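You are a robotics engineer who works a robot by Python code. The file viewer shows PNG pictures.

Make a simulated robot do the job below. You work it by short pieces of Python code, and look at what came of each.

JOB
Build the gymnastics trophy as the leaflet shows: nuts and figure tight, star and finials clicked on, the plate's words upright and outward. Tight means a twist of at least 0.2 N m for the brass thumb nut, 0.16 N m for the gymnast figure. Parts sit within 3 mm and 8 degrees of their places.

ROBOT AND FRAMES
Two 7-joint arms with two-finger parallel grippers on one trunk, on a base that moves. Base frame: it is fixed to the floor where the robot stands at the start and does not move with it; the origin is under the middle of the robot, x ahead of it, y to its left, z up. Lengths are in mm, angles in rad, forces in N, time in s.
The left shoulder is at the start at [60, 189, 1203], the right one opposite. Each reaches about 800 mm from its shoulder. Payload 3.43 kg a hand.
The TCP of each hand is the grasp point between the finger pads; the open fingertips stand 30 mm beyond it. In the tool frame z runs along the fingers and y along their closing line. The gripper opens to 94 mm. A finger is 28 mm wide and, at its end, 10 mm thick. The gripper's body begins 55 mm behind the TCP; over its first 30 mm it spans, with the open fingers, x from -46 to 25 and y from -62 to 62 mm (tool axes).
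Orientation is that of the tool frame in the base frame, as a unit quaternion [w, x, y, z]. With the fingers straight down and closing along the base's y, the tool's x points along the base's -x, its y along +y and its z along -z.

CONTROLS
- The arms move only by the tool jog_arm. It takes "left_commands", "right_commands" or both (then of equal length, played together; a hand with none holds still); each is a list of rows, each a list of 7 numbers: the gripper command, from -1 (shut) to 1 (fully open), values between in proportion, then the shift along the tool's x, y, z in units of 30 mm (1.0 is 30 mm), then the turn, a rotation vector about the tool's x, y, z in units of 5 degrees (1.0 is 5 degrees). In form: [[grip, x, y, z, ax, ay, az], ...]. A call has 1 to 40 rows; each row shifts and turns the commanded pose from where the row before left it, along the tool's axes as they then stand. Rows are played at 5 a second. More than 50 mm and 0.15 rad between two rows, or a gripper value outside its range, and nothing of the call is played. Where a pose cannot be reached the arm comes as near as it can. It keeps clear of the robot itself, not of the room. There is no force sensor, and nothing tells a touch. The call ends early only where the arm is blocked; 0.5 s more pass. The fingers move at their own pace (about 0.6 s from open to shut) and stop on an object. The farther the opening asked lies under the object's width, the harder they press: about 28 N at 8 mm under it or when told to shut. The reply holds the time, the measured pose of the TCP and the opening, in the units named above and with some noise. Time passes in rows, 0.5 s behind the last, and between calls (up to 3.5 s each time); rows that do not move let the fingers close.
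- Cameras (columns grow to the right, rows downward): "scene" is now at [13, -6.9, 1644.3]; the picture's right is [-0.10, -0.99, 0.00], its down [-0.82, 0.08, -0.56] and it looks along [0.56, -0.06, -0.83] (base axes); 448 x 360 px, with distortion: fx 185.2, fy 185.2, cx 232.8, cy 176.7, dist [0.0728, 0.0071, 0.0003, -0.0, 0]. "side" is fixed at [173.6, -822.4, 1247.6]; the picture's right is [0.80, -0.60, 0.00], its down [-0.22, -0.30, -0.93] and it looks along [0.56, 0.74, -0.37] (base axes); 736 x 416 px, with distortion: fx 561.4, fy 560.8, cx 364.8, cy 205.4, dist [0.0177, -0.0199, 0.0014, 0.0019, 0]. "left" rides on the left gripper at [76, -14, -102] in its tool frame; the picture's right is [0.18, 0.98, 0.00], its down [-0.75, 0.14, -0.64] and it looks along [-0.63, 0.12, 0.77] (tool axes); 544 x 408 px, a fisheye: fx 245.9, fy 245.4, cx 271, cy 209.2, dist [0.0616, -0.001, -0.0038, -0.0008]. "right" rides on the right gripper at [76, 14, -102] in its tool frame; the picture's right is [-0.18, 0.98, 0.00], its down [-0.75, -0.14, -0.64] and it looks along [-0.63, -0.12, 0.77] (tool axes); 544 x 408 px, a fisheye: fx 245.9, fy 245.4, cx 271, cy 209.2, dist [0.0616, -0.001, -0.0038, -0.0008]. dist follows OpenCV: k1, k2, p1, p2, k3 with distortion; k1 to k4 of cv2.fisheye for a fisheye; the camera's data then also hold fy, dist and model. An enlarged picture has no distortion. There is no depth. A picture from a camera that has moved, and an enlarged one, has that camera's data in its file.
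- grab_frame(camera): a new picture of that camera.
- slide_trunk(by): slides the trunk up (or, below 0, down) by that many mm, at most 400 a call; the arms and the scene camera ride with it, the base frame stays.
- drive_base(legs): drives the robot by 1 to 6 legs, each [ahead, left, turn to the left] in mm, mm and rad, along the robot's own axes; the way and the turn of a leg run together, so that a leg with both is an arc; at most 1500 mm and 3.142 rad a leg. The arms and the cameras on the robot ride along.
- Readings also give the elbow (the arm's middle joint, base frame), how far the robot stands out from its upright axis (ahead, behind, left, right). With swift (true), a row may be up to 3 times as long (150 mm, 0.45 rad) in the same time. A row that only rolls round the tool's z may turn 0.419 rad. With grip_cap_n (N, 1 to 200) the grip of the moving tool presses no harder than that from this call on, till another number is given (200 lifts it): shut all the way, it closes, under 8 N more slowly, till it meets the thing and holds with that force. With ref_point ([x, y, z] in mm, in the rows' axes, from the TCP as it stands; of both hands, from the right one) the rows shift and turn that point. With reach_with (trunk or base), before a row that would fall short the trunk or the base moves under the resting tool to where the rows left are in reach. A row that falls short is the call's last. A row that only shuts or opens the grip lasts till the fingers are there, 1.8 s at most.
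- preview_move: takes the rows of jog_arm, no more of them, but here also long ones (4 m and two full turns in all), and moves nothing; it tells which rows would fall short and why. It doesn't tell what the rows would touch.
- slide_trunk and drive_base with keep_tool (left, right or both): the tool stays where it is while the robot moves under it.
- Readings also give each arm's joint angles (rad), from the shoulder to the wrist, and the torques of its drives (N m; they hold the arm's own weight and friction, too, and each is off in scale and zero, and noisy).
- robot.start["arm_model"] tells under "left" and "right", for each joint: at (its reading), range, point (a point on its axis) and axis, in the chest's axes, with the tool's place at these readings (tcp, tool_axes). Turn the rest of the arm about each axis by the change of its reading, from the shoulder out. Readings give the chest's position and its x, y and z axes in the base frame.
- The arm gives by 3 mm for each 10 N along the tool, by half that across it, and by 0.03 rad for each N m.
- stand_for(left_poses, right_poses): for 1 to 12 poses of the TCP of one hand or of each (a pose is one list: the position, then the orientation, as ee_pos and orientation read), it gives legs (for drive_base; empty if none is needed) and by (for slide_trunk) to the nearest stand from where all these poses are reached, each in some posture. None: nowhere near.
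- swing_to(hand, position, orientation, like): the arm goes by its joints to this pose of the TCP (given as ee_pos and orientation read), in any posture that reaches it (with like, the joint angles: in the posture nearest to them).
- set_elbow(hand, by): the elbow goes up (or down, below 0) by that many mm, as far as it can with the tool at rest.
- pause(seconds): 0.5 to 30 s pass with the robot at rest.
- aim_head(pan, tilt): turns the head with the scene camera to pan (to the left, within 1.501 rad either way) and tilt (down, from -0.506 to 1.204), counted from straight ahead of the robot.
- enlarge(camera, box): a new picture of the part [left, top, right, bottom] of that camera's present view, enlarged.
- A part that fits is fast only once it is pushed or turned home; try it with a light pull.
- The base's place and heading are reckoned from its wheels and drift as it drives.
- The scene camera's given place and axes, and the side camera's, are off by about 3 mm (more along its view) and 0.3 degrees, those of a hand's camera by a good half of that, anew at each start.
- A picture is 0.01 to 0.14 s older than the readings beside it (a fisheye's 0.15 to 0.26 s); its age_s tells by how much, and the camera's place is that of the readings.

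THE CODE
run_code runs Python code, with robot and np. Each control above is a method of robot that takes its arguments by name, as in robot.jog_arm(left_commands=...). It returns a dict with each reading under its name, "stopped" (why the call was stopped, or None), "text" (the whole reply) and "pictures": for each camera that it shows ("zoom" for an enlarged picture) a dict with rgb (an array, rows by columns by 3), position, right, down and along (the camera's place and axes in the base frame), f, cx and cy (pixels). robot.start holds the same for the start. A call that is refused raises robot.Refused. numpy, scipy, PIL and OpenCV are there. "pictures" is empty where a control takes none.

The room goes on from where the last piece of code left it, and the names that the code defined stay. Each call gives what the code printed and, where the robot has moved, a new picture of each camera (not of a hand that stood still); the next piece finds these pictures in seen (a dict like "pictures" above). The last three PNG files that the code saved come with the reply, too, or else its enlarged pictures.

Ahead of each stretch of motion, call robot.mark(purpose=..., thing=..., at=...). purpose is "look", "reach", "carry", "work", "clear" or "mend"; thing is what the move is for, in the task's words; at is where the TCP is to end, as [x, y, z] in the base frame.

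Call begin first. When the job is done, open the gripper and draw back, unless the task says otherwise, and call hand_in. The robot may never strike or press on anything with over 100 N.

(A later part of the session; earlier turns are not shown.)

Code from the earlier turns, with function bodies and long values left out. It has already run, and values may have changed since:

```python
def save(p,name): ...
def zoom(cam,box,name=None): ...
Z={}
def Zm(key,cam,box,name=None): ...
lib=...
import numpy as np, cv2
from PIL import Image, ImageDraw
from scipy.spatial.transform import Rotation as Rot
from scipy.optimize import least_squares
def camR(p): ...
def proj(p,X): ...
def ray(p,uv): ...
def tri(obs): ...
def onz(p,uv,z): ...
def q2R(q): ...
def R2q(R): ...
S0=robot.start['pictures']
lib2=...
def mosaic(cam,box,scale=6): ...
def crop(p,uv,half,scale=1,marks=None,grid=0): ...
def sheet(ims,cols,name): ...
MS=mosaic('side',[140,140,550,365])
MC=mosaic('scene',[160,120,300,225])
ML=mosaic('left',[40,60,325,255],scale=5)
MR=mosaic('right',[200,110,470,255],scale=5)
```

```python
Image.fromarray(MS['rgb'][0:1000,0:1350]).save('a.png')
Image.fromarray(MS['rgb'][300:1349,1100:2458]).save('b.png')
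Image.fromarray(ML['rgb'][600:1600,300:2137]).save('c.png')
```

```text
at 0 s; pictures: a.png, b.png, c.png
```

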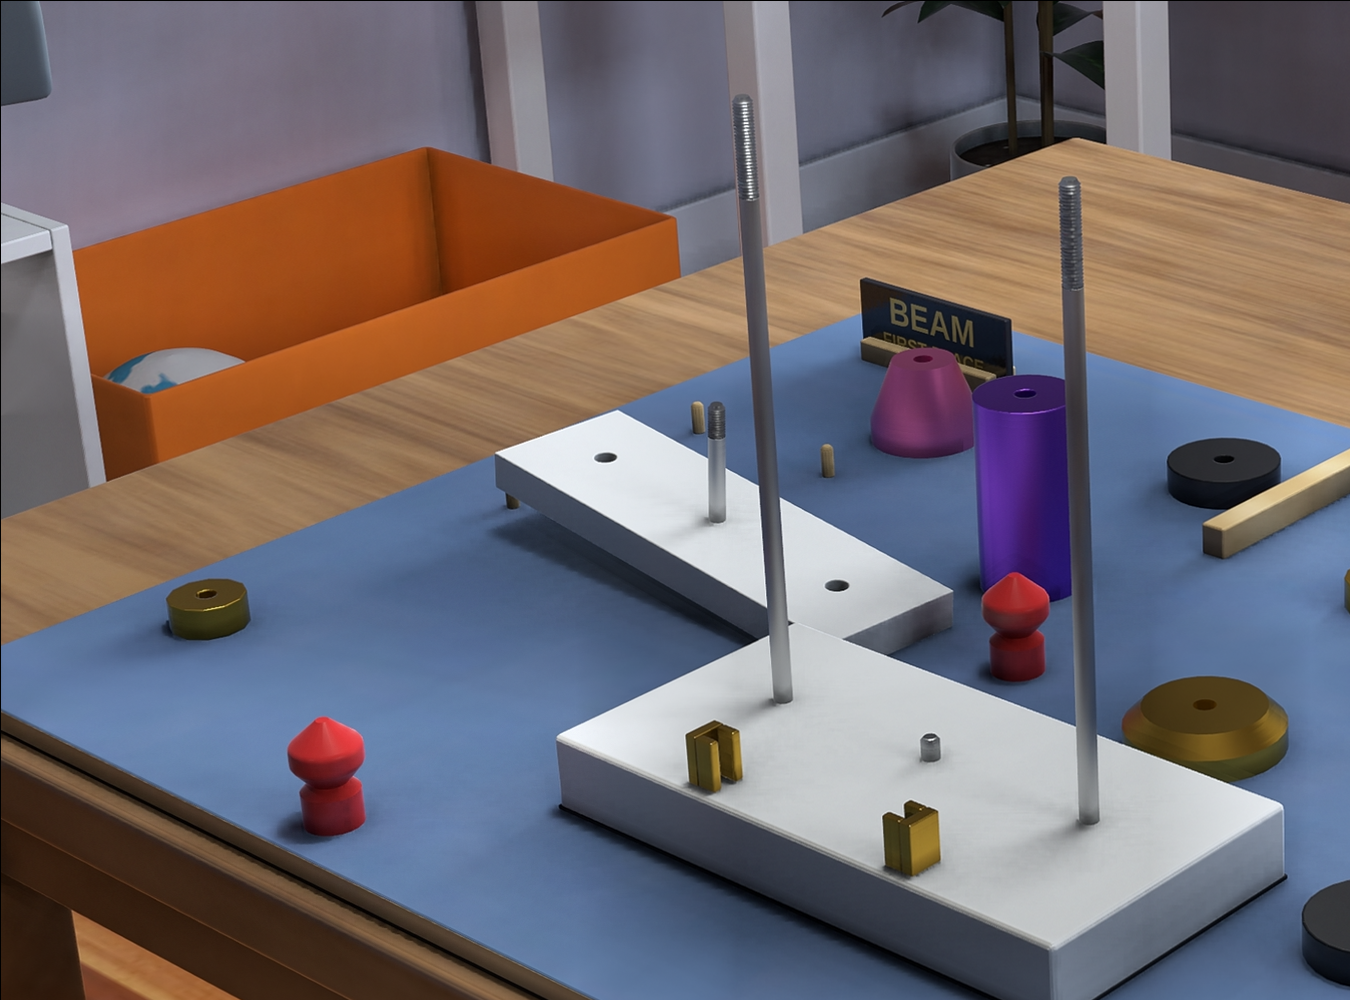

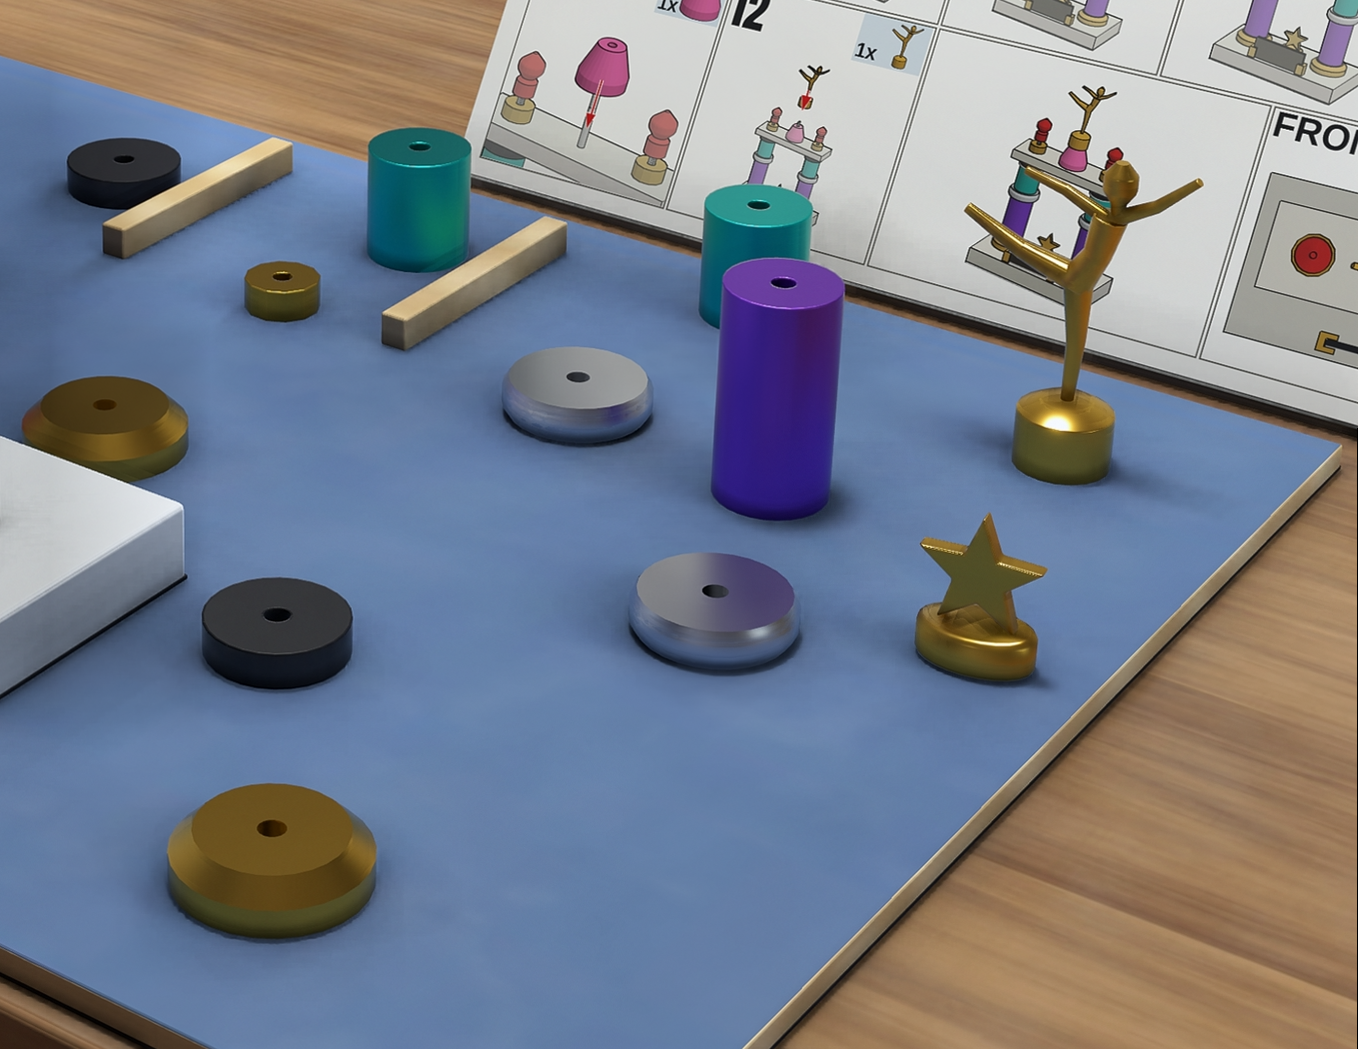

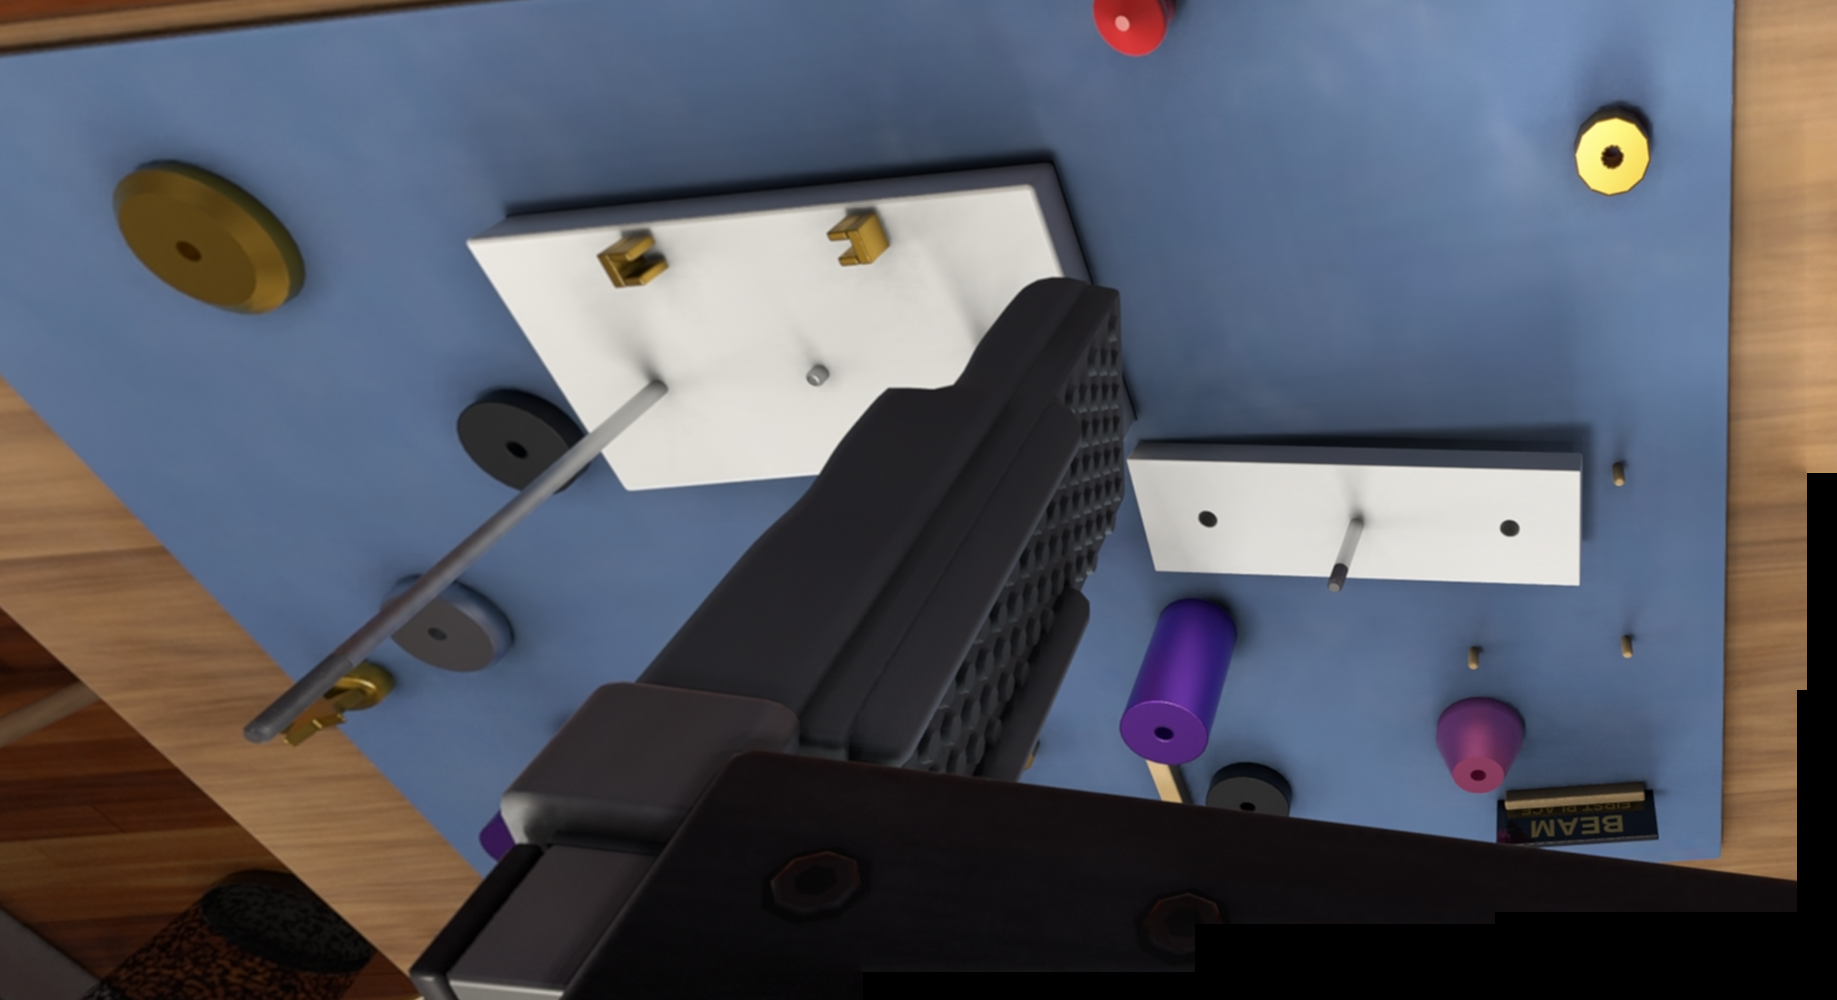

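```python
def hole(p,uv,r,show=None):
    g=p['rgb'].astype(float).sum(2); x,y=int(round(uv[0])),int(round(uv[1]))
    rx,ry=(r,r) if np.isscalar(r) else r
    sub=g[y-ry:y+ry+1,x-rx:x+rx+1]
    edge=np.concatenate([sub[0],sub[-1],sub[:,0],sub[:,-1]]); bg=np.median(edge); lo=np.percentile(sub,4)
    w=np.clip((bg-sub)/(bg-lo),0,1); m=(w>0.4).astype(np.uint8)
    n,lab=cv2.connectedComponents(m); 
    yy,xx=np.mgrid[-ry:ry+1,-rx:rx+1]
    best=min(range(1,n),key=lambda i:np.hypot(xx[lab==i].mean(),yy[lab==i].mean())+ 100*((lab==i).sum()<6))
    cs,_=cv2.findContours((lab==best).astype(np.uint8),cv2.RETR_EXTERNAL,cv2.CHAIN_APPROX_NONE)
    mm=np.zeros_like(m); cv2.fillConvexPoly(mm,cv2.convexHull(cs[0]),1)
    return (x+xx[mm>0].mean(),y+yy[mm>0].mean())
F={
'nut1':dict(S=(207,594),C=(114,491),L=(1912,757),R=(1444,271)),
'slabL':dict(S=(606,457),C=(129,346),L=(1810,1128),R=(1323,626)),
'slabR':dict(S=(837,585),C=(261,320),L=(1508,1119)),
'purple1':dict(S=(1025,393),C=(260,227),L=(1463,1333)),
'cone':dict(S=(922,358),L=(1778,1375)),
'black1':dict(S=(1223,459),C=(238,191),L=(1547,1406)),
'gold1':dict(S=(1204,704),C=(403,269),R=(680,816)),
'gold2':dict(S=(1372,1128),L=(489,851),R=(200,730)),
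'black2':dict(S=(1377,915),L=(817,1049),R=(408,802)),
'silver1':dict(S=(1678,677),C=(458,167)),
'silver2':dict(S=(1815,891),L=(737,1234)),
'nut2':dict(S=(1382,576),C=(349,194)),
'teal1':dict(S=(1520,446),C=(338,130)),
'teal2':dict(S=(1859,505),C=(432,84)),
'purple2':dict(S=(1884,583),C=(530,114))}
CM=dict(S=MS,C=MC,L=ML,R=MR); rr=dict(S=(18,10),C=6,L=15,R=15)
for k,v in F.items():
    for c in v: 
        h=hole(CM[c],v[c],rr[c])
        if np.hypot(h[0]-v[c][0],h[1]-v[c][1])<2.5: v[c]=h
        else: print('keep',k,c,h,v[c])
F.update({
'stud':dict(S=(930,736),C=(409,339),L=(1115,978),R=(686,685)),
'rodLt':dict(S=(742,97),C=(332,230)),
'rodRt':dict(S=(1070,180),C=(477,187),L=(553,1335)),
'rodLf':dict(S=(783,699),C=(347,362)),
'rodRf':dict(S=(1089,820),C=(471,322),L=(960,986),R=(548,724)),
'bFL':dict(S=(557,738),C=(328,425),L=(1333,785)),
'bFR':dict(S=(1055,948),L=(768,842),R=(419,664)),
'bBR':dict(S=(1283,806),C=(490,281),L=(927,1090),R=(507,811)),
'bBL':dict(S=(797,623),C=(296,341)),
'sFL':dict(S=(496,453),C=(105,374),L=(1881,1070),R=(1411,558)),
'sBL':dict(S=(618,410),C=(96,329),L=(1879,1185),R=(1396,658)),
'sBR':dict(S=(953,592),C=(283,295),L=(1456,1171)),
'sFR':dict(C=(296,335),L=(1428,1059)),
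'fin1':dict(S=(321,718),L=(1422,623),R=(1011,331)),
'fin2':dict(S=(1015,574),C=(322,279)),
'sstud':dict(S=(716,404),C=(192,305),L=(1635,1186)),
'plateTL':dict(S=(861,279),L=(1958,1438)),
})
def adj(p,d):
    q=dict(p); R=camR(p)@Rot.from_rotvec(d[3:6]).as_matrix().T
    q['position']=np.array(p['position'])+d[:3]; q['right'],q['down'],q['along']=R; return q
names=list(F); X0=np.array([tri([(CM[c],F[k][c]) for c in F[k]])[0] for k in names])
cams='SCLR'; sig=dict(S=(3,0.005),C=(3,0.005),L=(1.7,0.004),R=(1.7,0.004)); ps=dict(S=0.8,C=0.6,L=1.0,R=1.0)
def res(x):
    out=[]; C={c:adj(CM[c],x[6*i:6*i+6]) for i,c in enumerate(cams)}; X=x[24:].reshape(-1,3)
    for j,k in enumerate(names):
        for c in F[k]: out+=list((proj(C[c],X[j])[0]-F[k][c])/ps[c])
    for i,c in enumerate(cams): out+=list(x[6*i:6*i+3]/sig[c][0])+list(x[6*i+3:6*i+6]/sig[c][1])
    return np.array(out)
sol=least_squares(res,np.r_[np.zeros(24),X0.ravel()],x_scale=np.r_[np.tile([1,1,1,.001,.001,.001],4),np.ones(X0.size)],loss='soft_l1')
x=sol.x; print(np.sqrt(np.mean(res(x)**2)))
for i,c in enumerate(cams): print(c,x[6*i:6*i+3],np.degrees(x[6*i+3:6*i+6]))
CA={c:adj(CM[c],x[6*i:6*i+6]) for i,c in enumerate(cams)}
P={k:x[24:].reshape(-1,3)[j] for j,k in enumerate(names)}
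for k in names: print(k,P[k],{c:tuple(np.round(proj(CA[c],P[k])[0]-F[k][c],1).tolist()) for c in F[k]})
```

```text
keep black1 L (np.float64(1546.435582822086), np.float64(1413.1840490797547)) (1547, 1406)
0.662556536398901
S [-2.88  0.21 -0.6 ] [ 0.1  -0.19  0.12]
C [0.65 0.1  1.32] [-0.21 -0.02  0.17]
L [ 0.38 -0.63  0.24] [-0.04 -0.04 -0.  ]
R [ 0.09  0.51 -0.45] [0.02 0.14 0.05]
nut1 [475.12 225.83 768.82] {'S': (0.1, 0.0), 'C': (0.3, -0.1), 'L': (0.4, -0.4), 'R': (0.1, 0.3)}
slabL [616.25 216.24 786.52] {'S': (0.2, 0.0), 'C': (0.5, 0.3), 'L': (0.1, -0.1), 'R': (0.5, 0.3)}
slabR [642.02  95.81 774.56] {'S': (0.1, -0.2), 'C': (0.4, 0.3), 'L': (0.4, -0.0)}
purple1 [713.78  90.11 827.99] {'S': (-0.1, 0.0), 'C': (0.4, 0.3), 'L': (0.3, 0.5)}
cone [750.13 225.46 790.53] {'S': (0.0, -0.0), 'L': (0.0, -0.0)}
black1 [813.92 118.58 769.66] {'S': (-0.1, 0.1), 'C': (0.9, 0.3), 'L': (0.5, 1.3)}
gold1 [693.49 -45.31 772.44] {'S': (0.2, -0.2), 'C': (0.3, 0.5), 'R': (0.4, -0.2)}
gold2 [ 596.9  -259.7   772.37] {'S': (0.2, -0.3), 'L': (0.1, -0.3), 'R': (-0.1, -0.6)}
black2 [ 662.98 -174.5   769.46] {'S': (0.1, -0.1), 'L': (-0.1, -0.1), 'R': (0.2, -0.4)}
silver1 [ 827.36 -115.03  770.24] {'S': (0.0, -0.0), 'C': (-0.0, 0.1)}
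silver2 [ 767.81 -238.72  770.67] {'S': (0.0, -0.0), 'L': (0.0, -0.0)}
nut2 [799.26   3.01 769.06] {'S': (-0.0, 0.0), 'C': (0.0, -0.0)}
teal1 [864.56  10.39 798.11] {'S': (-0.0, 0.0), 'C': (0.0, -0.1)}
teal2 [923.5  -96.08 798.21] {'S': (-0.1, 0.1), 'C': (0.0, -0.2)}
purple2 [ 838.58 -190.07  827.97] {'S': (0.0, -0.0), 'C': (-0.0, 0.1)}
stud [597.76 -43.03 789.26] {'S': (-0.8, 2.2), 'C': (-0.2, -0.7), 'L': (-0.6, 0.8), 'R': (0.5, 1.0)}
rodLt [580.51  16.07 973.36] {'S': (-0.0, 0.0), 'C': (0.0, -0.0)}
rodRt [ 614.99 -102.77  973.19] {'S': (-0.0, -0.1), 'C': (0.2, -0.3), 'L': (0.1, -0.3)}
rodLf [580.62  15.97 783.27] {'S': (0.1, -0.1), 'C': (-0.0, 0.2)}
rodRf [ 614.77 -102.93  783.03] {'S': (0.1, 0.2), 'C': (-0.7, 0.4), 'L': (-0.4, -0.5), 'R': (0.5, 1.7)}
bFL [516.12  36.67 781.21] {'S': (-0.1, 0.1), 'C': (-0.2, 0.5), 'L': (-0.4, 0.8)}
bFR [ 570.99 -154.5   781.84] {'S': (-0.5, 0.2), 'L': (0.2, 1.0), 'R': (-1.4, 0.3)}
bBR [ 664.74 -127.5   782.18] {'S': (0.2, -0.2), 'C': (-0.7, -1.7), 'L': (-0.1, -1.1), 'R': (-0.2, -0.6)}
bBL [609.87  62.32 782.62] {'S': (-0.2, 0.2), 'C': (0.0, -0.5)}
sFL [584.67 238.09 788.73] {'S': (-0.2, -0.1), 'C': (-2.1, 0.6), 'L': (-0.6, 1.3), 'R': (-0.7, -0.3)}
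sBL [636.45 248.62 789.3 ] {'S': (0.1, -0.1), 'C': (-0.7, -0.2), 'L': (-0.5, -0.2), 'R': (-0.1, -0.4)}
sBR [673.87  74.42 771.33] {'S': (0.1, -0.1), 'C': (-0.0, -0.8), 'L': (0.2, -1.6)}
sFR [622.98  63.25 770.19] {'C': (-0.0, 1.6), 'L': (-0.2, 0.8)}
fin1 [457.74  69.71 792.16] {'S': (0.5, -0.3), 'L': (0.2, -0.5), 'R': (-0.0, -0.3)}
fin2 [674.38  34.52 792.43] {'S': (-0.2, 0.2), 'C': (0.0, -1.5)}
sstud [629.77 152.32 824.13] {'S': (-0.2, 0.2), 'C': (0.1, -0.2), 'L': (0.0, 0.3)}
plateTL [775.57 318.71 790.32] {'S': (0.3, -0.4), 'L': (0.2, -1.5)}
at 0 s; pictures: none, as the robot has not moved
```

```python
SA=CA['S']
def dia(k,u0,u1,X=None):
    X=P[k] if X is None else X
    c=(X-SA['position'])@camR(SA).T
    return (u1-u0)/SA['f']*c[2]/np.sqrt(1+(c[0]/c[2])**2)
def zbot(k,r,v):
    a=np.linspace(0,2*np.pi,360)
    f=lambda z: proj(SA,np.c_[P[k][0]+r*np.cos(a),P[k][1]+r*np.sin(a),np.full(360,z)])[:,1].max()-v
    from scipy.optimize import brentq
    return brentq(f,700,850)
for k,u0,u1,v in [('purple2',722,845,819),('teal1',368,471,571),('black2',202,353,988),('gold2',167,377,1237),('silver2',629,801,968),('nut2',245,320,621),('nut1',167,249,639),('cone',870,978,458),('black1',1168,1281,509)]:
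    d=dia(k,u0,u1); print(k,round(d,1),round(zbot(k,d/2,v),1))
print('rod',dia('rodRt',1060,1082),dia('rodRf',1079,1099),'hole',dia('black2',263,292),dia('purple2',771,798),dia('gold2',257,287),dia('slabR',825,850),dia('nut1',197,217),'stud',dia('stud',920,941))
print('fin', dia('fin1',288,364),dia('fin1',301,365),zbot('fin1',dia('fin1',301,365)/2,836))
print('gold top',dia('gold2',191,352),'silver top',dia('silver2',636,795),'cone top',dia('cone',896,950))
for nm,uv in [('mat corner far right',(2441,745)),]:
    print(nm,tri([(SA,uv),(CA['C'],(576,55))]))
ims=[crop(MS,(2075,900),(90,100),3,grid=20),crop(MS,(2180,620),(140,180),2,grid=40),crop(MS,(937,345),(90,80),3,grid=20)]
sheet(ims,3,'a.png')
ims=[crop(MS,(715,755),(45,45),6,grid=20),crop(MS,(912,838),(45,45),6,grid=20),crop(MS,(325,775),(70,70),4,grid=20)]
sheet(ims,3,'b.png')
```

```text
purple2 35.9 758.6
teal1 35.8 758.8
black2 41.8 758.7
gold2 51.8 758.8
silver2 47.7 760.2
nut2 25.4 758.5
nut1 26.0 758.4
cone 40.4 758.3
black1 41.4 758.7
rod 5.753664123916205 5.646428579425086 hole 8.025557500858298 7.889593063275212 7.400362207395752 8.219679808489461 6.335026292596751 stud 6.104324016037931
fin 21.406542892994732 18.026562436206092 757.6556145318461
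gold top 39.71527717969054 silver top 44.05222457077807 cone top 20.21484268433302
mat corner far right (array([1003.33, -274.01,  757.34]), [0.91, 0.91])
at 0 s; pictures: a.png, b.png
```

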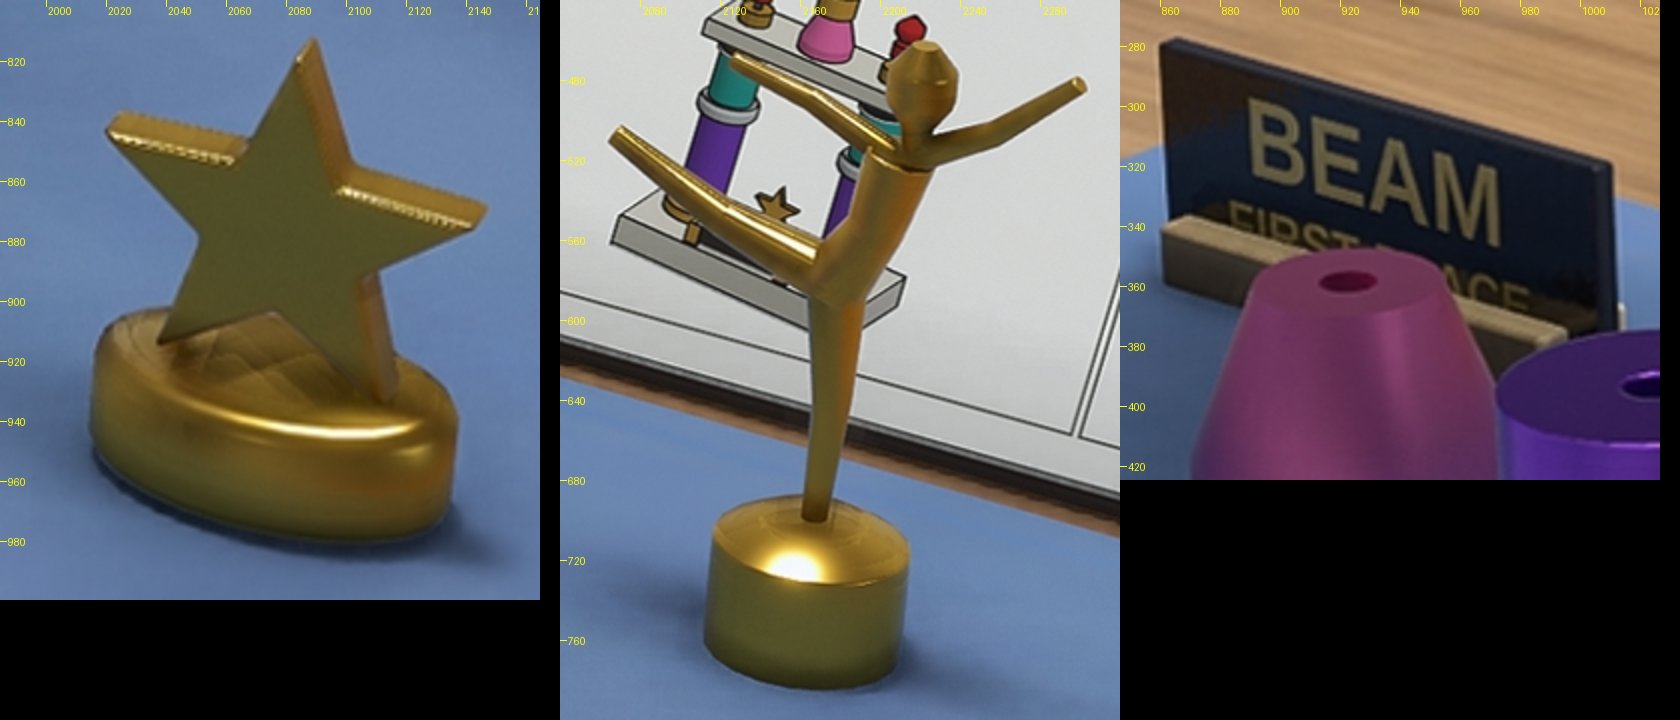

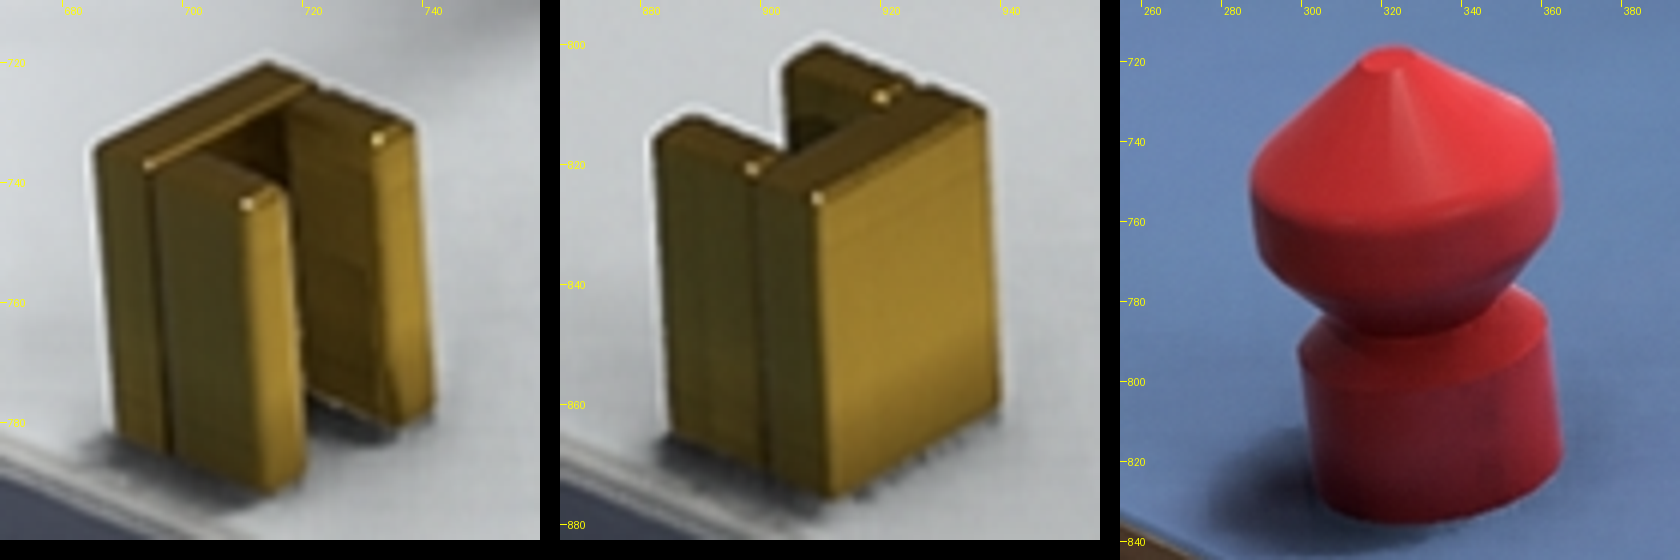

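```python
GS=mosaic('side',[40,0,200,170],scale=5)
save(GS,'a.png')
Zm('g2','right',[100,120,440,400],'b.png')
Zm('g3','scene',[135,100,210,185],'c.png')
print(GS['f'],GS['cx'],GS['cy'],GS['rgb'].shape)
```

```text
g2 (544, 544, 3) 270.9 274.1 177.9
g3 (358, 448, 3) 790.0 476.4 322.9
2807.0 1625.8654327163583 1029.280140070035 (852, 802, 3)
at 0 s; pictures: a.png, b.png, c.png
```

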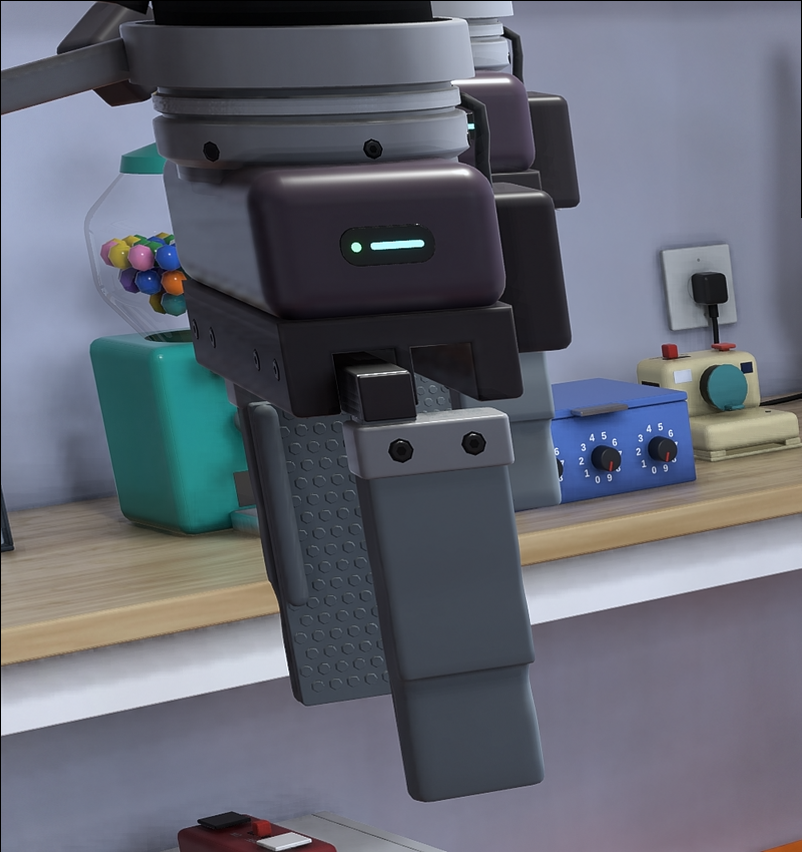

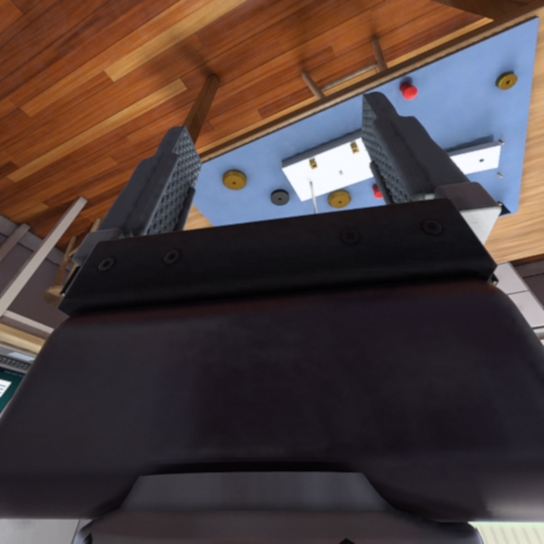

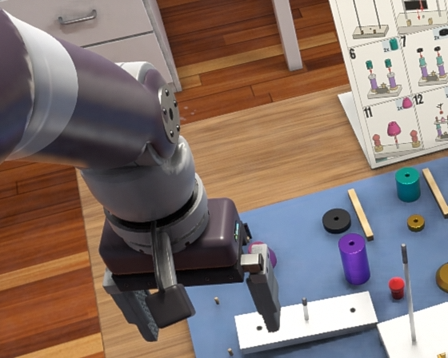

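```python
st=robot.start
def pose(r,h): return np.array(r[h+'_ee_pos'],float), q2R(r[h+'_orientation'])
def box_edges(x0,x1,y0,y1,z0,z1):
    c=np.array([[x,y,z] for x in (x0,x1) for y in (y0,y1) for z in (z0,z1)],float)
    return [(c[i],c[j]) for i in range(8) for j in range(i+1,8) if bin(i^j).count('1')==1]
def overlay(p,segs,col=(0,255,0),im=None):
    im=Image.fromarray(p['rgb']) if im is None else im; d=ImageDraw.Draw(im)
    for a,b in segs:
        pts=proj(p,np.linspace(a,b,6)); d.line([tuple(q) for q in pts],fill=col)
    return im
def gsegs(pos,R,w):
    s=box_edges(-14,14,w/2,w/2+10,0,30)+box_edges(-14,14,-w/2-10,-w/2,0,30)+box_edges(-25,25,-52,52,-105,-55)
    return [(pos+R@a,pos+R@b) for a,b in s]
dS=x[0:6]; dC=x[6:12]; dL=x[12:18]; dR=x[18:24]
G=adj(GS,dS)
im=overlay(G,gsegs(*pose(st,'right'),93.9)); im=overlay(G,gsegs(*pose(st,'left'),94.2),(255,0,0),im); im.save('a.png')
im=overlay(CA['C'],gsegs(*pose(st,'right'),93.9)); im=overlay(CA['C'],gsegs(*pose(st,'left'),94.2),(255,0,0),im); im.save('b.png')
a=zoom('right',[150,110,430,280]); b=zoom('left',[130,110,410,280])
sheet([overlay(a,gsegs(*pose(st,'right'),93.9)[:24]),overlay(b,gsegs(*pose(st,'left'),94.2)[:24])],2,'c.png')
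for i in range(3):
    r=robot.grab_frame(camera='right'); print({k:v for k,v in r.items() if k not in('pictures','text')}); print({k:v for k,v in r['pictures']['right'].items() if k!='rgb'})
```

```text
{'stopped': None, 'taken': ''}
{'position': array([ 250.6, -110.4, 1197.5]), 'right': array([ 0.18,  0.98, -0.  ]), 'down': array([ 0.75, -0.14,  0.64]), 'along': array([ 0.63, -0.12, -0.77]), 'f': 245.9, 'cx': 271.0, 'cy': 209.2, 'fy': 245.4, 'dist': array([ 0.06, -0.  , -0.  , -0.  ]), 'model': 'fisheye', 'age_s': 0.211}
{'stopped': None, 'taken': ''}
{'position': array([ 250.6, -110.4, 1197.5]), 'right': array([ 0.18,  0.98, -0.  ]), 'down': array([ 0.75, -0.14,  0.64]), 'along': array([ 0.63, -0.12, -0.77]), 'f': 245.9, 'cx': 271.0, 'cy': 209.2, 'fy': 245.4, 'dist': array([ 0.06, -0.  , -0.  , -0.  ]), 'model': 'fisheye', 'age_s': 0.211}
{'stopped': None, 'taken': ''}
{'position': array([ 250.6, -110.4, 1197.5]), 'right': array([ 0.18,  0.98, -0.  ]), 'down': array([ 0.75, -0.14,  0.64]), 'along': array([ 0.63, -0.12, -0.77]), 'f': 245.9, 'cx': 271.0, 'cy': 209.2, 'fy': 245.4, 'dist': array([ 0.06, -0.  , -0.  , -0.  ]), 'model': 'fisheye', 'age_s': 0.211}
at 0 s; pictures: a.png, b.png, c.png
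```

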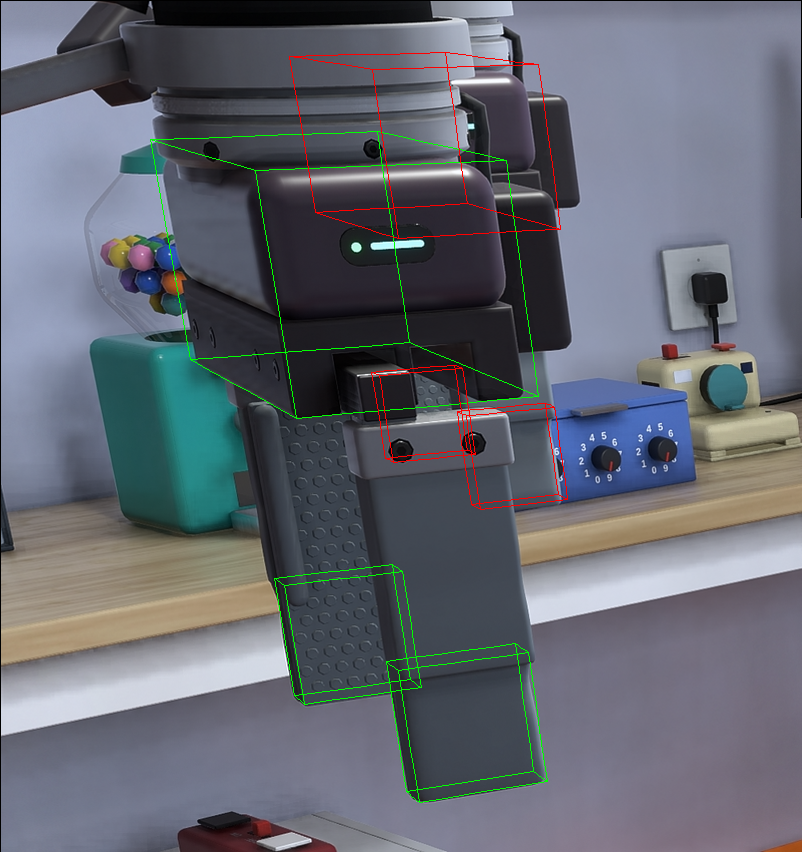

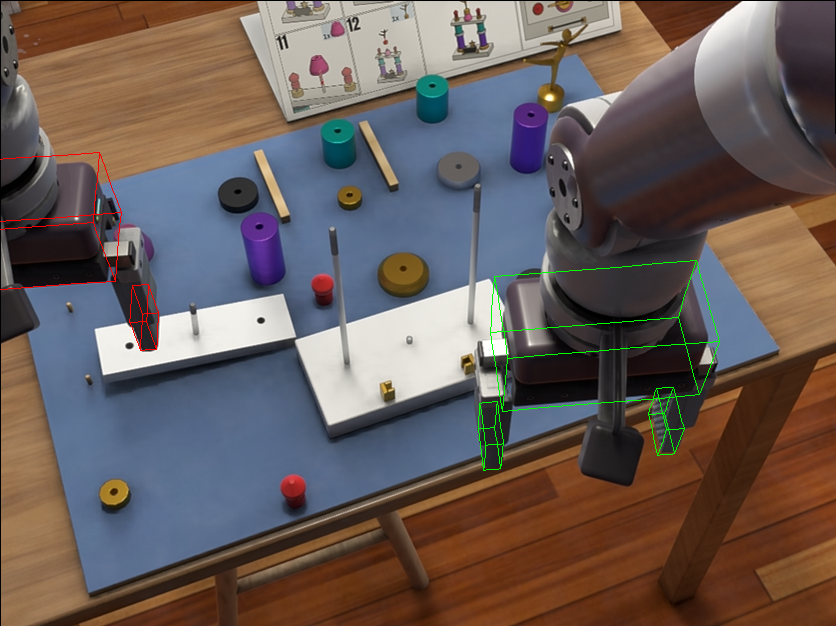

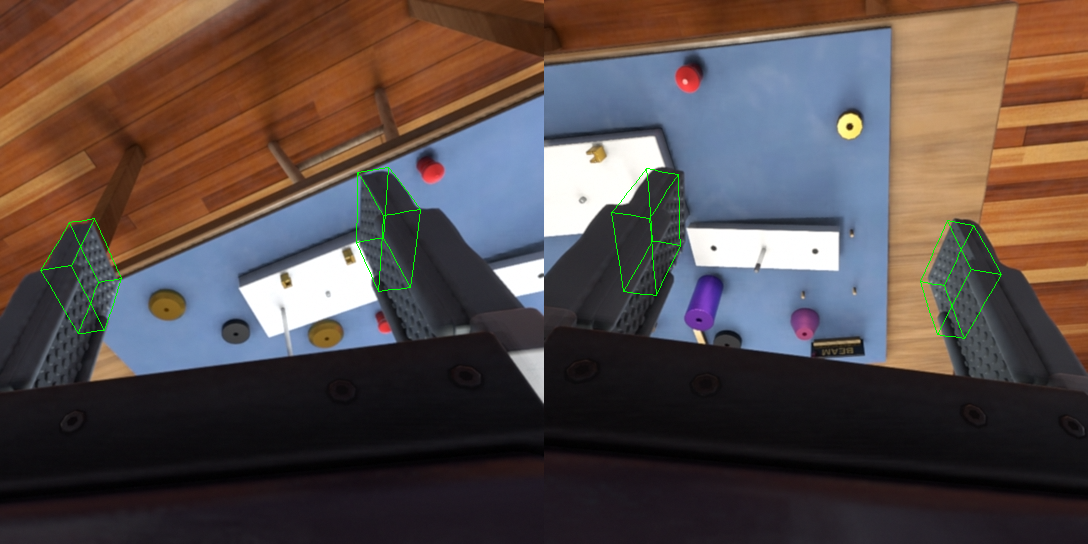

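```python
zoom('right',[180,0,420,150],'a.png'); 
zoom('scene',[130,170,330,330],'b.png')
zoom('left',[130,0,370,150],'c.png')
R0=S0['right']; L0=S0['left']; C0=S0['scene']; SD0=S0['side']
print('base front',[onz(R0,(295,24),z) for z in (0,100,200,300)])
print('mat corners',onz(CA['C'],(90,591),758.3),onz(CA['C'],(778,349),758.3),onz(CA['C'],(576,55),758.3))
print('table corners', onz(SD0,(96,243),752),onz(SD0,(643,241),752),onz(SD0,(321,164),752), onz(R0,(494,77),752))
print('stool feet',onz(CA['R'],(518,235),0),onz(CA['C'],(422,583),0),' table leg',onz(CA['R'],(110,235),0))
print('chest front',[onz(C0,(222,249),z) for z in (1000,1100,1200,1300)])
# star, figure, plate
print('star top',tri([(SA,(2086,816)),(CA['L'],(587,1341))]))
print('fig head',tri([(SA,(2222,462)),(CA['C'],(560,26))]),'ankle',tri([(SA,(2167,697)),(CA['C'],(552,89))]))
```

```text
base front [array([228.29,  -1.64,   0.  ]), array([230.15, -10.73, 100.  ]), array([232.01, -19.81, 200.  ]), array([233.88, -28.89, 300.  ])]
mat corners [389.3  242.56 758.3 ] [ 572.77 -396.82  758.3 ] [1000.95 -273.28  758.3 ]
table corners [353.69 332.73 752.  ] [1252.83 -326.52  752.  ] [1006.98  506.18  752.  ] [348.3  345.06 752.  ]
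stool feet [676.63 -57.46   0.  ] [673.91 -57.84   0.  ]  table leg [ 604.8  -442.83    0.  ]
chest front [array([ 166.92,   13.14, 1000.  ]), array([ 143.03,   10.03, 1100.  ]), array([ 119.14,    6.92, 1200.  ]), array([  95.25,    3.81, 1300.  ])]
star top (array([ 813.03, -294.29,  803.84]), [0.29, 0.29])
fig head (array([ 934.98, -233.61,  858.01]), [0.88, 0.88]) ankle (array([ 923.47, -230.51,  781.01]), [0.12, 0.12])
at 0 s; pictures: a.png, b.png, c.png
```

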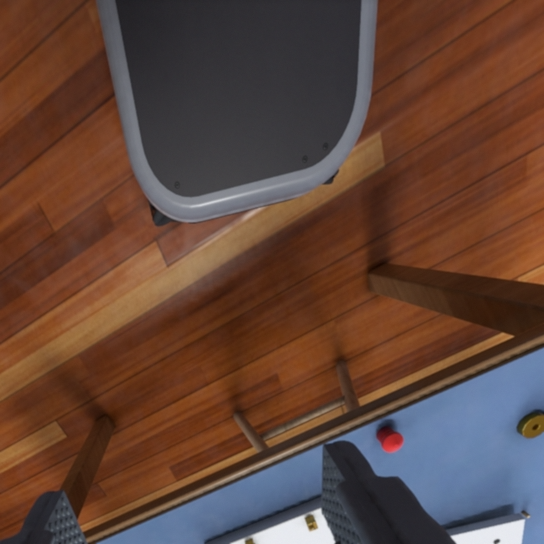

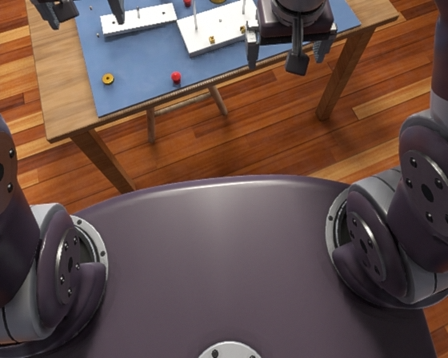

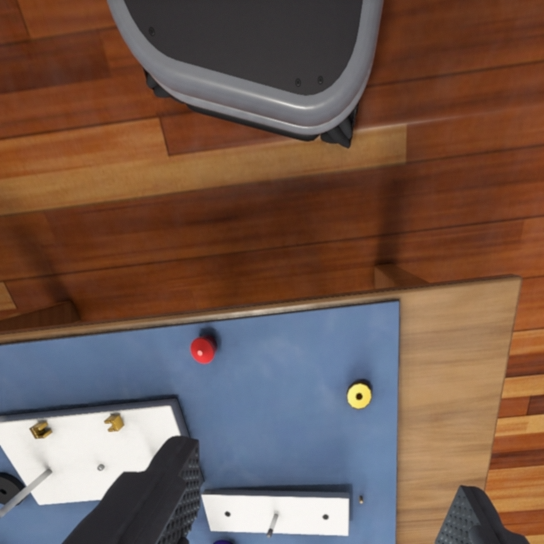

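```python
lib3=r'''
AM=robot.start['arm_model']
def rotm(a,t):
    K=np.array([[0,-a[2],a[1]],[a[2],0,-a[0]],[-a[1],a[0],0]]); return np.eye(3)+np.sin(t)*K+(1-np.cos(t))*K@K
_A={h:(np.array(AM[h]['at']),np.array(AM[h]['point']),np.array([np.array(a)/np.linalg.norm(a) for a in AM[h]['axis']]),np.array(AM[h]['tcp']),np.array(AM[h]['tool_axes']).T,np.array(AM[h]['range'])) for h in ('left','right')}
def fk(h,q):
    at,pt,ax,tcp,Rt,rg=_A[h]; R=np.eye(3); t=np.zeros(3); pts=[]; axs=[]
    for i in range(7):
        pts.append(R@pt[i]+t); axs.append(R@ax[i])
        Ri=rotm(ax[i],q[i]-at[i]); t=t+R@(pt[i]-Ri@pt[i]); R=R@Ri
    return R@tcp+t,R@Rt,np.array(pts),np.array(axs)
def ik(h,p,R,q0,it=80,mid=0.02):
    rg=_A[h][5]; q=np.array(q0,float); c=rg.mean(1); w=(rg[:,1]-rg[:,0])
    for k in range(it):
        pp,RR,pts,axs=fk(h,q)
        e=np.r_[p-pp,200*Rot.from_matrix(R@RR.T).as_rotvec()]
        if np.linalg.norm(e)<0.05 and k>10: break
        J=np.vstack([np.cross(axs,pp-pts).T,200*axs.T])
        free=np.ones(7)
        for rep in range(3):
            Jf=J*free; Ji=Jf.T@np.linalg.inv(Jf@Jf.T+25*np.eye(6)); dq=Ji@e
            if k<it-15: dq+=free*((np.eye(7)-Ji@Jf)@(mid*(c-q)/w*8))
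            s=np.abs(dq).max(); dq*=min(1,0.3/max(s,1e-9))
            bad=((q+dq<rg[:,0]+0.02)&(dq<0))|((q+dq>rg[:,1]-0.02)&(dq>0))
            if not bad.any(): break
            free[bad]=0
        q=np.clip(q+dq,rg[:,0]+0.02,rg[:,1]-0.02)
    pp,RR,pts,axs=fk(h,q)
    return q,np.linalg.norm(np.r_[p-pp,200*Rot.from_matrix(R@RR.T).as_rotvec()])
RDOWN=np.array([[-1.,0,0],[0,1,0],[0,0,-1]])
def Rz(d): return Rot.from_euler('z',d,degrees=True).as_matrix()
def Ry(d): return Rot.from_euler('y',d,degrees=True).as_matrix()
def Rx(d): return Rot.from_euler('x',d,degrees=True).as_matrix()
def ori(yaw,tilt=0,roll=0): return Rz(yaw)@Ry(-tilt)@RDOWN@Rz(roll)
'''
open('lib3.py','w').write(lib3); exec(lib3)
print(ori(0,42))
O=(P['rodLt']+P['rodRt']+P['rodLf']+P['rodRf'])/4; O[2]=0
d=(P['rodLt']+P['rodLf']-P['rodRt']-P['rodRf'])/2; YAW=np.degrees(np.arctan2(-d[0],d[1])); print(O,YAW,np.linalg.norm(d))
toT=lambda X: Rz(-YAW)@(np.array(X,float)-O)
for k in P: print(k,toT(P[k]))
q0={h:np.array(st[h+'_joint angles']) for h in ('left','right')}
def test(h,corner,yaw,tilt,n0,zc,t0=0):
    R=ori(yaw,tilt); p=np.array(corner,float)-R@np.array([14 if tilt>5 else 0,0,30])-np.array([n0,t0,zc])
    q,e=ik(h,p,R,q0[h]); return q,e
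for n0 in (-340,-380,-420):
  for zc in (1000,1100,1200):
    out=[]
    for nm,h,c,y,t in [('fig','right',(261,-270,777),0,0),('plate','left',(267,268,775),0,0),('plate20','left',(267,268,775),0,20),('teal2','right',(298,-140,778),0,42),('g1','right',(91,-28,760),80,42),('g2','right',(-60,-208,760),50,42),('rlo','right',(0,-62,784),30,42),('rhi','right',(0,-62,985),30,42),('rlo70','right',(0,-62,784),70,42),('rhi70','right',(0,-62,985),70,42),('nut','right',(0,-62,975),0,0),('figtop','right',(0,0,1005),0,0),('nut2','right',(206,-11,760),0,0),('bl1','left',(252,96,760),0,0)]:
        q,e=test(h,c,y,t,n0,zc); out.append(f'{nm}:{e:.0f}')
    print(n0,zc,' '.join(out))
```

```text
[[-0.74  0.    0.67]
 [ 0.    1.    0.  ]
 [-0.67  0.   -0.74]]
[597.72 -43.42   0.  ] 16.101737518952064 123.72661308197397
nut1 [-43.12 292.69 768.82]
slabL [ 89.81 244.33 786.52]
slabR [ 81.18 121.48 774.56]
purple1 [148.54  96.1  827.99]
cone [221.   216.06 790.53]
black1 [252.65  95.68 769.66]
gold1 [ 91.49 -28.38 772.44]
gold2 [ -60.77 -207.57  772.37]
black2 [  26.34 -144.04  769.46]
silver1 [ 200.77 -132.49  770.24]
silver2 [ 109.25 -234.81  770.67]
nut2 [206.51 -11.29 769.06]
teal1 [271.29 -22.31 798.11]
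teal2 [ 298.39 -140.95  798.21]
purple2 [ 190.73 -207.69  827.97]
stud [  0.15   0.36 789.26]
rodLt [ -0.04  61.93 973.36]
rodRt [  0.12 -61.82 973.19]
rodLf [  0.04  61.8  783.27]
rodRf [ -0.12 -61.91 783.03]
bFL [-56.19  99.57 781.21]
bFR [-56.49 -99.31 781.84]
bBR [ 41.07 -99.37 782.18]
bBL [ 41.    98.22 782.62]
sFL [ 65.53 274.09 788.73]
sBL [118.21 269.84 789.3 ]
sBR [105.85  92.1  771.33]
sFR [ 53.84  95.48 770.19]
fin1 [-103.11  147.51  792.16]
fin2 [ 95.27  53.62 792.43]
sstud [ 85.07 179.17 824.13]
plateTL [271.31 298.6  790.32]
-340 1000 fig:18 plate:19 plate20:0 teal2:0 g1:0 g2:0 rlo:0 rhi:32 rlo70:0 rhi70:0 nut:26 figtop:38 nut2:0 bl1:16
-340 1100 fig:0 plate:0 plate20:0 teal2:0 g1:0 g2:29 rlo:0 rhi:0 rlo70:0 rhi70:0 nut:0 figtop:0 nut2:0 bl1:0
-340 1200 fig:0 plate:0 plate20:0 teal2:0 g1:0 g2:50 rlo:0 rhi:0 rlo70:10 rhi70:0 nut:0 figtop:0 nut2:0 bl1:0
-380 1000 fig:32 plate:30 plate20:0 teal2:0 g1:0 g2:0 rlo:0 rhi:0 rlo70:0 rhi70:0 nut:27 figtop:41 nut2:20 bl1:28
-380 1100 fig:28 plate:22 plate20:0 teal2:0 g1:0 g2:17 rlo:0 rhi:0 rlo70:0 rhi70:0 nut:0 figtop:0 nut2:0 bl1:19
-380 1200 fig:28 plate:26 plate20:0 teal2:0 g1:0 g2:35 rlo:0 rhi:0 rlo70:0 rhi70:0 nut:0 figtop:0 nut2:6 bl1:23
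-420 1000 fig:63 plate:46 plate20:0 teal2:0 g1:0 g2:0 rlo:0 rhi:0 rlo70:0 rhi70:0 nut:29 figtop:46 nut2:34 bl1:41
-420 1100 fig:51 plate:40 plate20:0 teal2:0 g1:0 g2:0 rlo:0 rhi:0 rlo70:0 rhi70:0 nut:0 figtop:0 nut2:36 bl1:35
-420 1200 fig:54 plate:57 plate20:6 teal2:0 g1:0 g2:19 rlo:0 rhi:0 rlo70:0 rhi70:0 nut:0 figtop:0 nut2:35 bl1:55
at 0 s; pictures: none, as the robot has not moved
```

```python
def test2(h,corner,yaw,tilt,n0,zc,t0=0):
    R=ori(yaw,tilt); p=np.array(corner,float)-R@np.array([14 if tilt>5 else 0,0,30])-np.array([n0,t0,zc])
    q,e=ik(h,p,R,q0[h],it=50); _,_,pts,_=fk(h,q)
    rg=_A[h][5]; mar=np.minimum(q-rg[:,0],rg[:,1]-q).min()
    return q,e,pts[5],mar
for n0,t0,zc in [(-350,0,1050),(-350,-30,1080),(-380,-30,1080)]:
    print('stand',n0,t0,zc)
    for nm,h,c,ys in [('g2','right',(-60,-208,760),(0,20,40,60,80)),('g1','right',(91,-28,760),(70,90,110)),('star','right',(138,-300,760),(-10,)),('s2','right',(109,-235,760),(0,30,60)),('rlo','right',(0,-62,784),(60,75,90)),('rhi','right',(0,-62,985),(60,75,90)),('Llo','left',(0,62,784),(-60,-75,-90)),('Lhi','left',(0,62,985),(-60,-75,-90)),('RLlo','right',(0,62,784),(0,20)),('starlo','right',(0,0,784),(0,))]:
        s=''
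        for y in ys:
            q,e,w,mar=test2(h,c,y,42,n0,zc,t0); s+=f' | y{y}: e{e:.0f} m{mar:.2f} w({w[0]:.0f},{w[1]:.0f})'
        print(' ',nm,s)
```

```text
stand -350 0 1050
  g2  | y0: e0 m0.34 w(143,-208) | y20: e0 m0.38 w(152,-258) | y40: e16 m0.04 w(193,-314) | y60: e0 m0.04 w(217,-335) | y80: e0 m0.10 w(265,-353)
  g1  | y70: e0 m0.14 w(391,-166) | y90: e0 m0.11 w(441,-175) | y110: e0 m0.02 w(491,-166)
  star  | y-10: e0 m0.58 w(343,-274)
  s2  | y0: e0 m0.62 w(312,-235) | y30: e0 m0.21 w(332,-308) | y60: e0 m0.11 w(386,-362)
  rlo  | y60: e0 m0.06 w(277,-189) | y75: e0 m0.24 w(312,-204) | y90: e0 m0.14 w(350,-209)
  rhi  | y60: e0 m0.02 w(277,-189) | y75: e0 m0.08 w(312,-204) | y90: e36 m0.08 w(317,-184)
  Llo  | y-60: e0 m0.13 w(277,189) | y-75: e0 m0.16 w(312,204) | y-90: e0 m0.16 w(350,209)
  Lhi  | y-60: e0 m0.02 w(277,189) | y-75: e0 m0.07 w(312,204) | y-90: e12 m0.03 w(342,204)
  RLlo  | y0: e0 m0.18 w(203,62) | y20: e0 m0.14 w(212,12)
  starlo  | y0: e0 m0.18 w(203,-0)
stand -350 -30 1080
  g2  | y0: e0 m0.21 w(143,-178) | y20: e0 m0.41 w(152,-228) | y40: e43 m0.11 w(221,-295) | y60: e34 m0.21 w(254,-314) | y80: e0 m0.03 w(265,-323)
  g1  | y70: e0 m0.16 w(391,-136) | y90: e0 m0.14 w(441,-145) | y110: e0 m0.02 w(491,-136)
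  star  | y-10: e0 m0.26 w(343,-244)
  s2  | y0: e0 m0.36 w(312,-205) | y30: e0 m0.15 w(332,-278) | y60: e0 m0.16 w(386,-332)
  rlo  | y60: e0 m0.03 w(277,-159) | y75: e0 m0.12 w(312,-174) | y90: e0 m0.18 w(350,-179)
  rhi  | y60: e0 m0.08 w(277,-159) | y75: e0 m0.08 w(312,-174) | y90: e0 m0.03 w(350,-179)
  Llo  | y-60: e0 m0.08 w(277,219) | y-75: e0 m0.09 w(312,234) | y-90: e0 m0.15 w(350,239)
  Lhi  | y-60: e0 m0.03 w(277,219) | y-75: e0 m0.07 w(312,234) | y-90: e19 m0.10 w(336,224)
  RLlo  | y0: e0 m0.11 w(203,92) | y20: e0 m0.05 w(212,42)
  starlo  | y0: e0 m0.19 w(203,30)
stand -380 -30 1080
  g2  | y0: e0 m0.27 w(173,-178) | y20: e0 m0.44 w(182,-228) | y40: e58 m0.03 w(228,-261) | y60: e0 m0.05 w(247,-305) | y80: e0 m0.09 w(295,-323)
  g1  | y70: e0 m0.19 w(421,-136) | y90: e0 m0.12 w(471,-145) | y110: e16 m0.10 w(501,-134)
  star  | y-10: e0 m0.38 w(373,-244)
  s2  | y0: e0 m0.49 w(342,-205) | y30: e0 m0.10 w(362,-278) | y60: e0 m0.15 w(416,-332)
  rlo  | y60: e0 m0.15 w(307,-159) | y75: e0 m0.14 w(342,-174) | y90: e0 m0.15 w(380,-179)
  rhi  | y60: e0 m0.05 w(307,-159) | y75: e0 m0.16 w(342,-174) | y90: e0 m0.04 w(380,-179)
  Llo  | y-60: e0 m0.14 w(307,219) | y-75: e0 m0.16 w(342,234) | y-90: e0 m0.13 w(380,239)
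  Lhi  | y-60: e0 m0.06 w(307,219) | y-75: e0 m0.06 w(342,234) | y-90: e24 m0.07 w(363,229)
  RLlo  | y0: e0 m0.20 w(233,92) | y20: e0 m0.02 w(242,42)
  starlo  | y0: e0 m0.19 w(233,30)
at 0 s; pictures: none, as the robot has not moved
```

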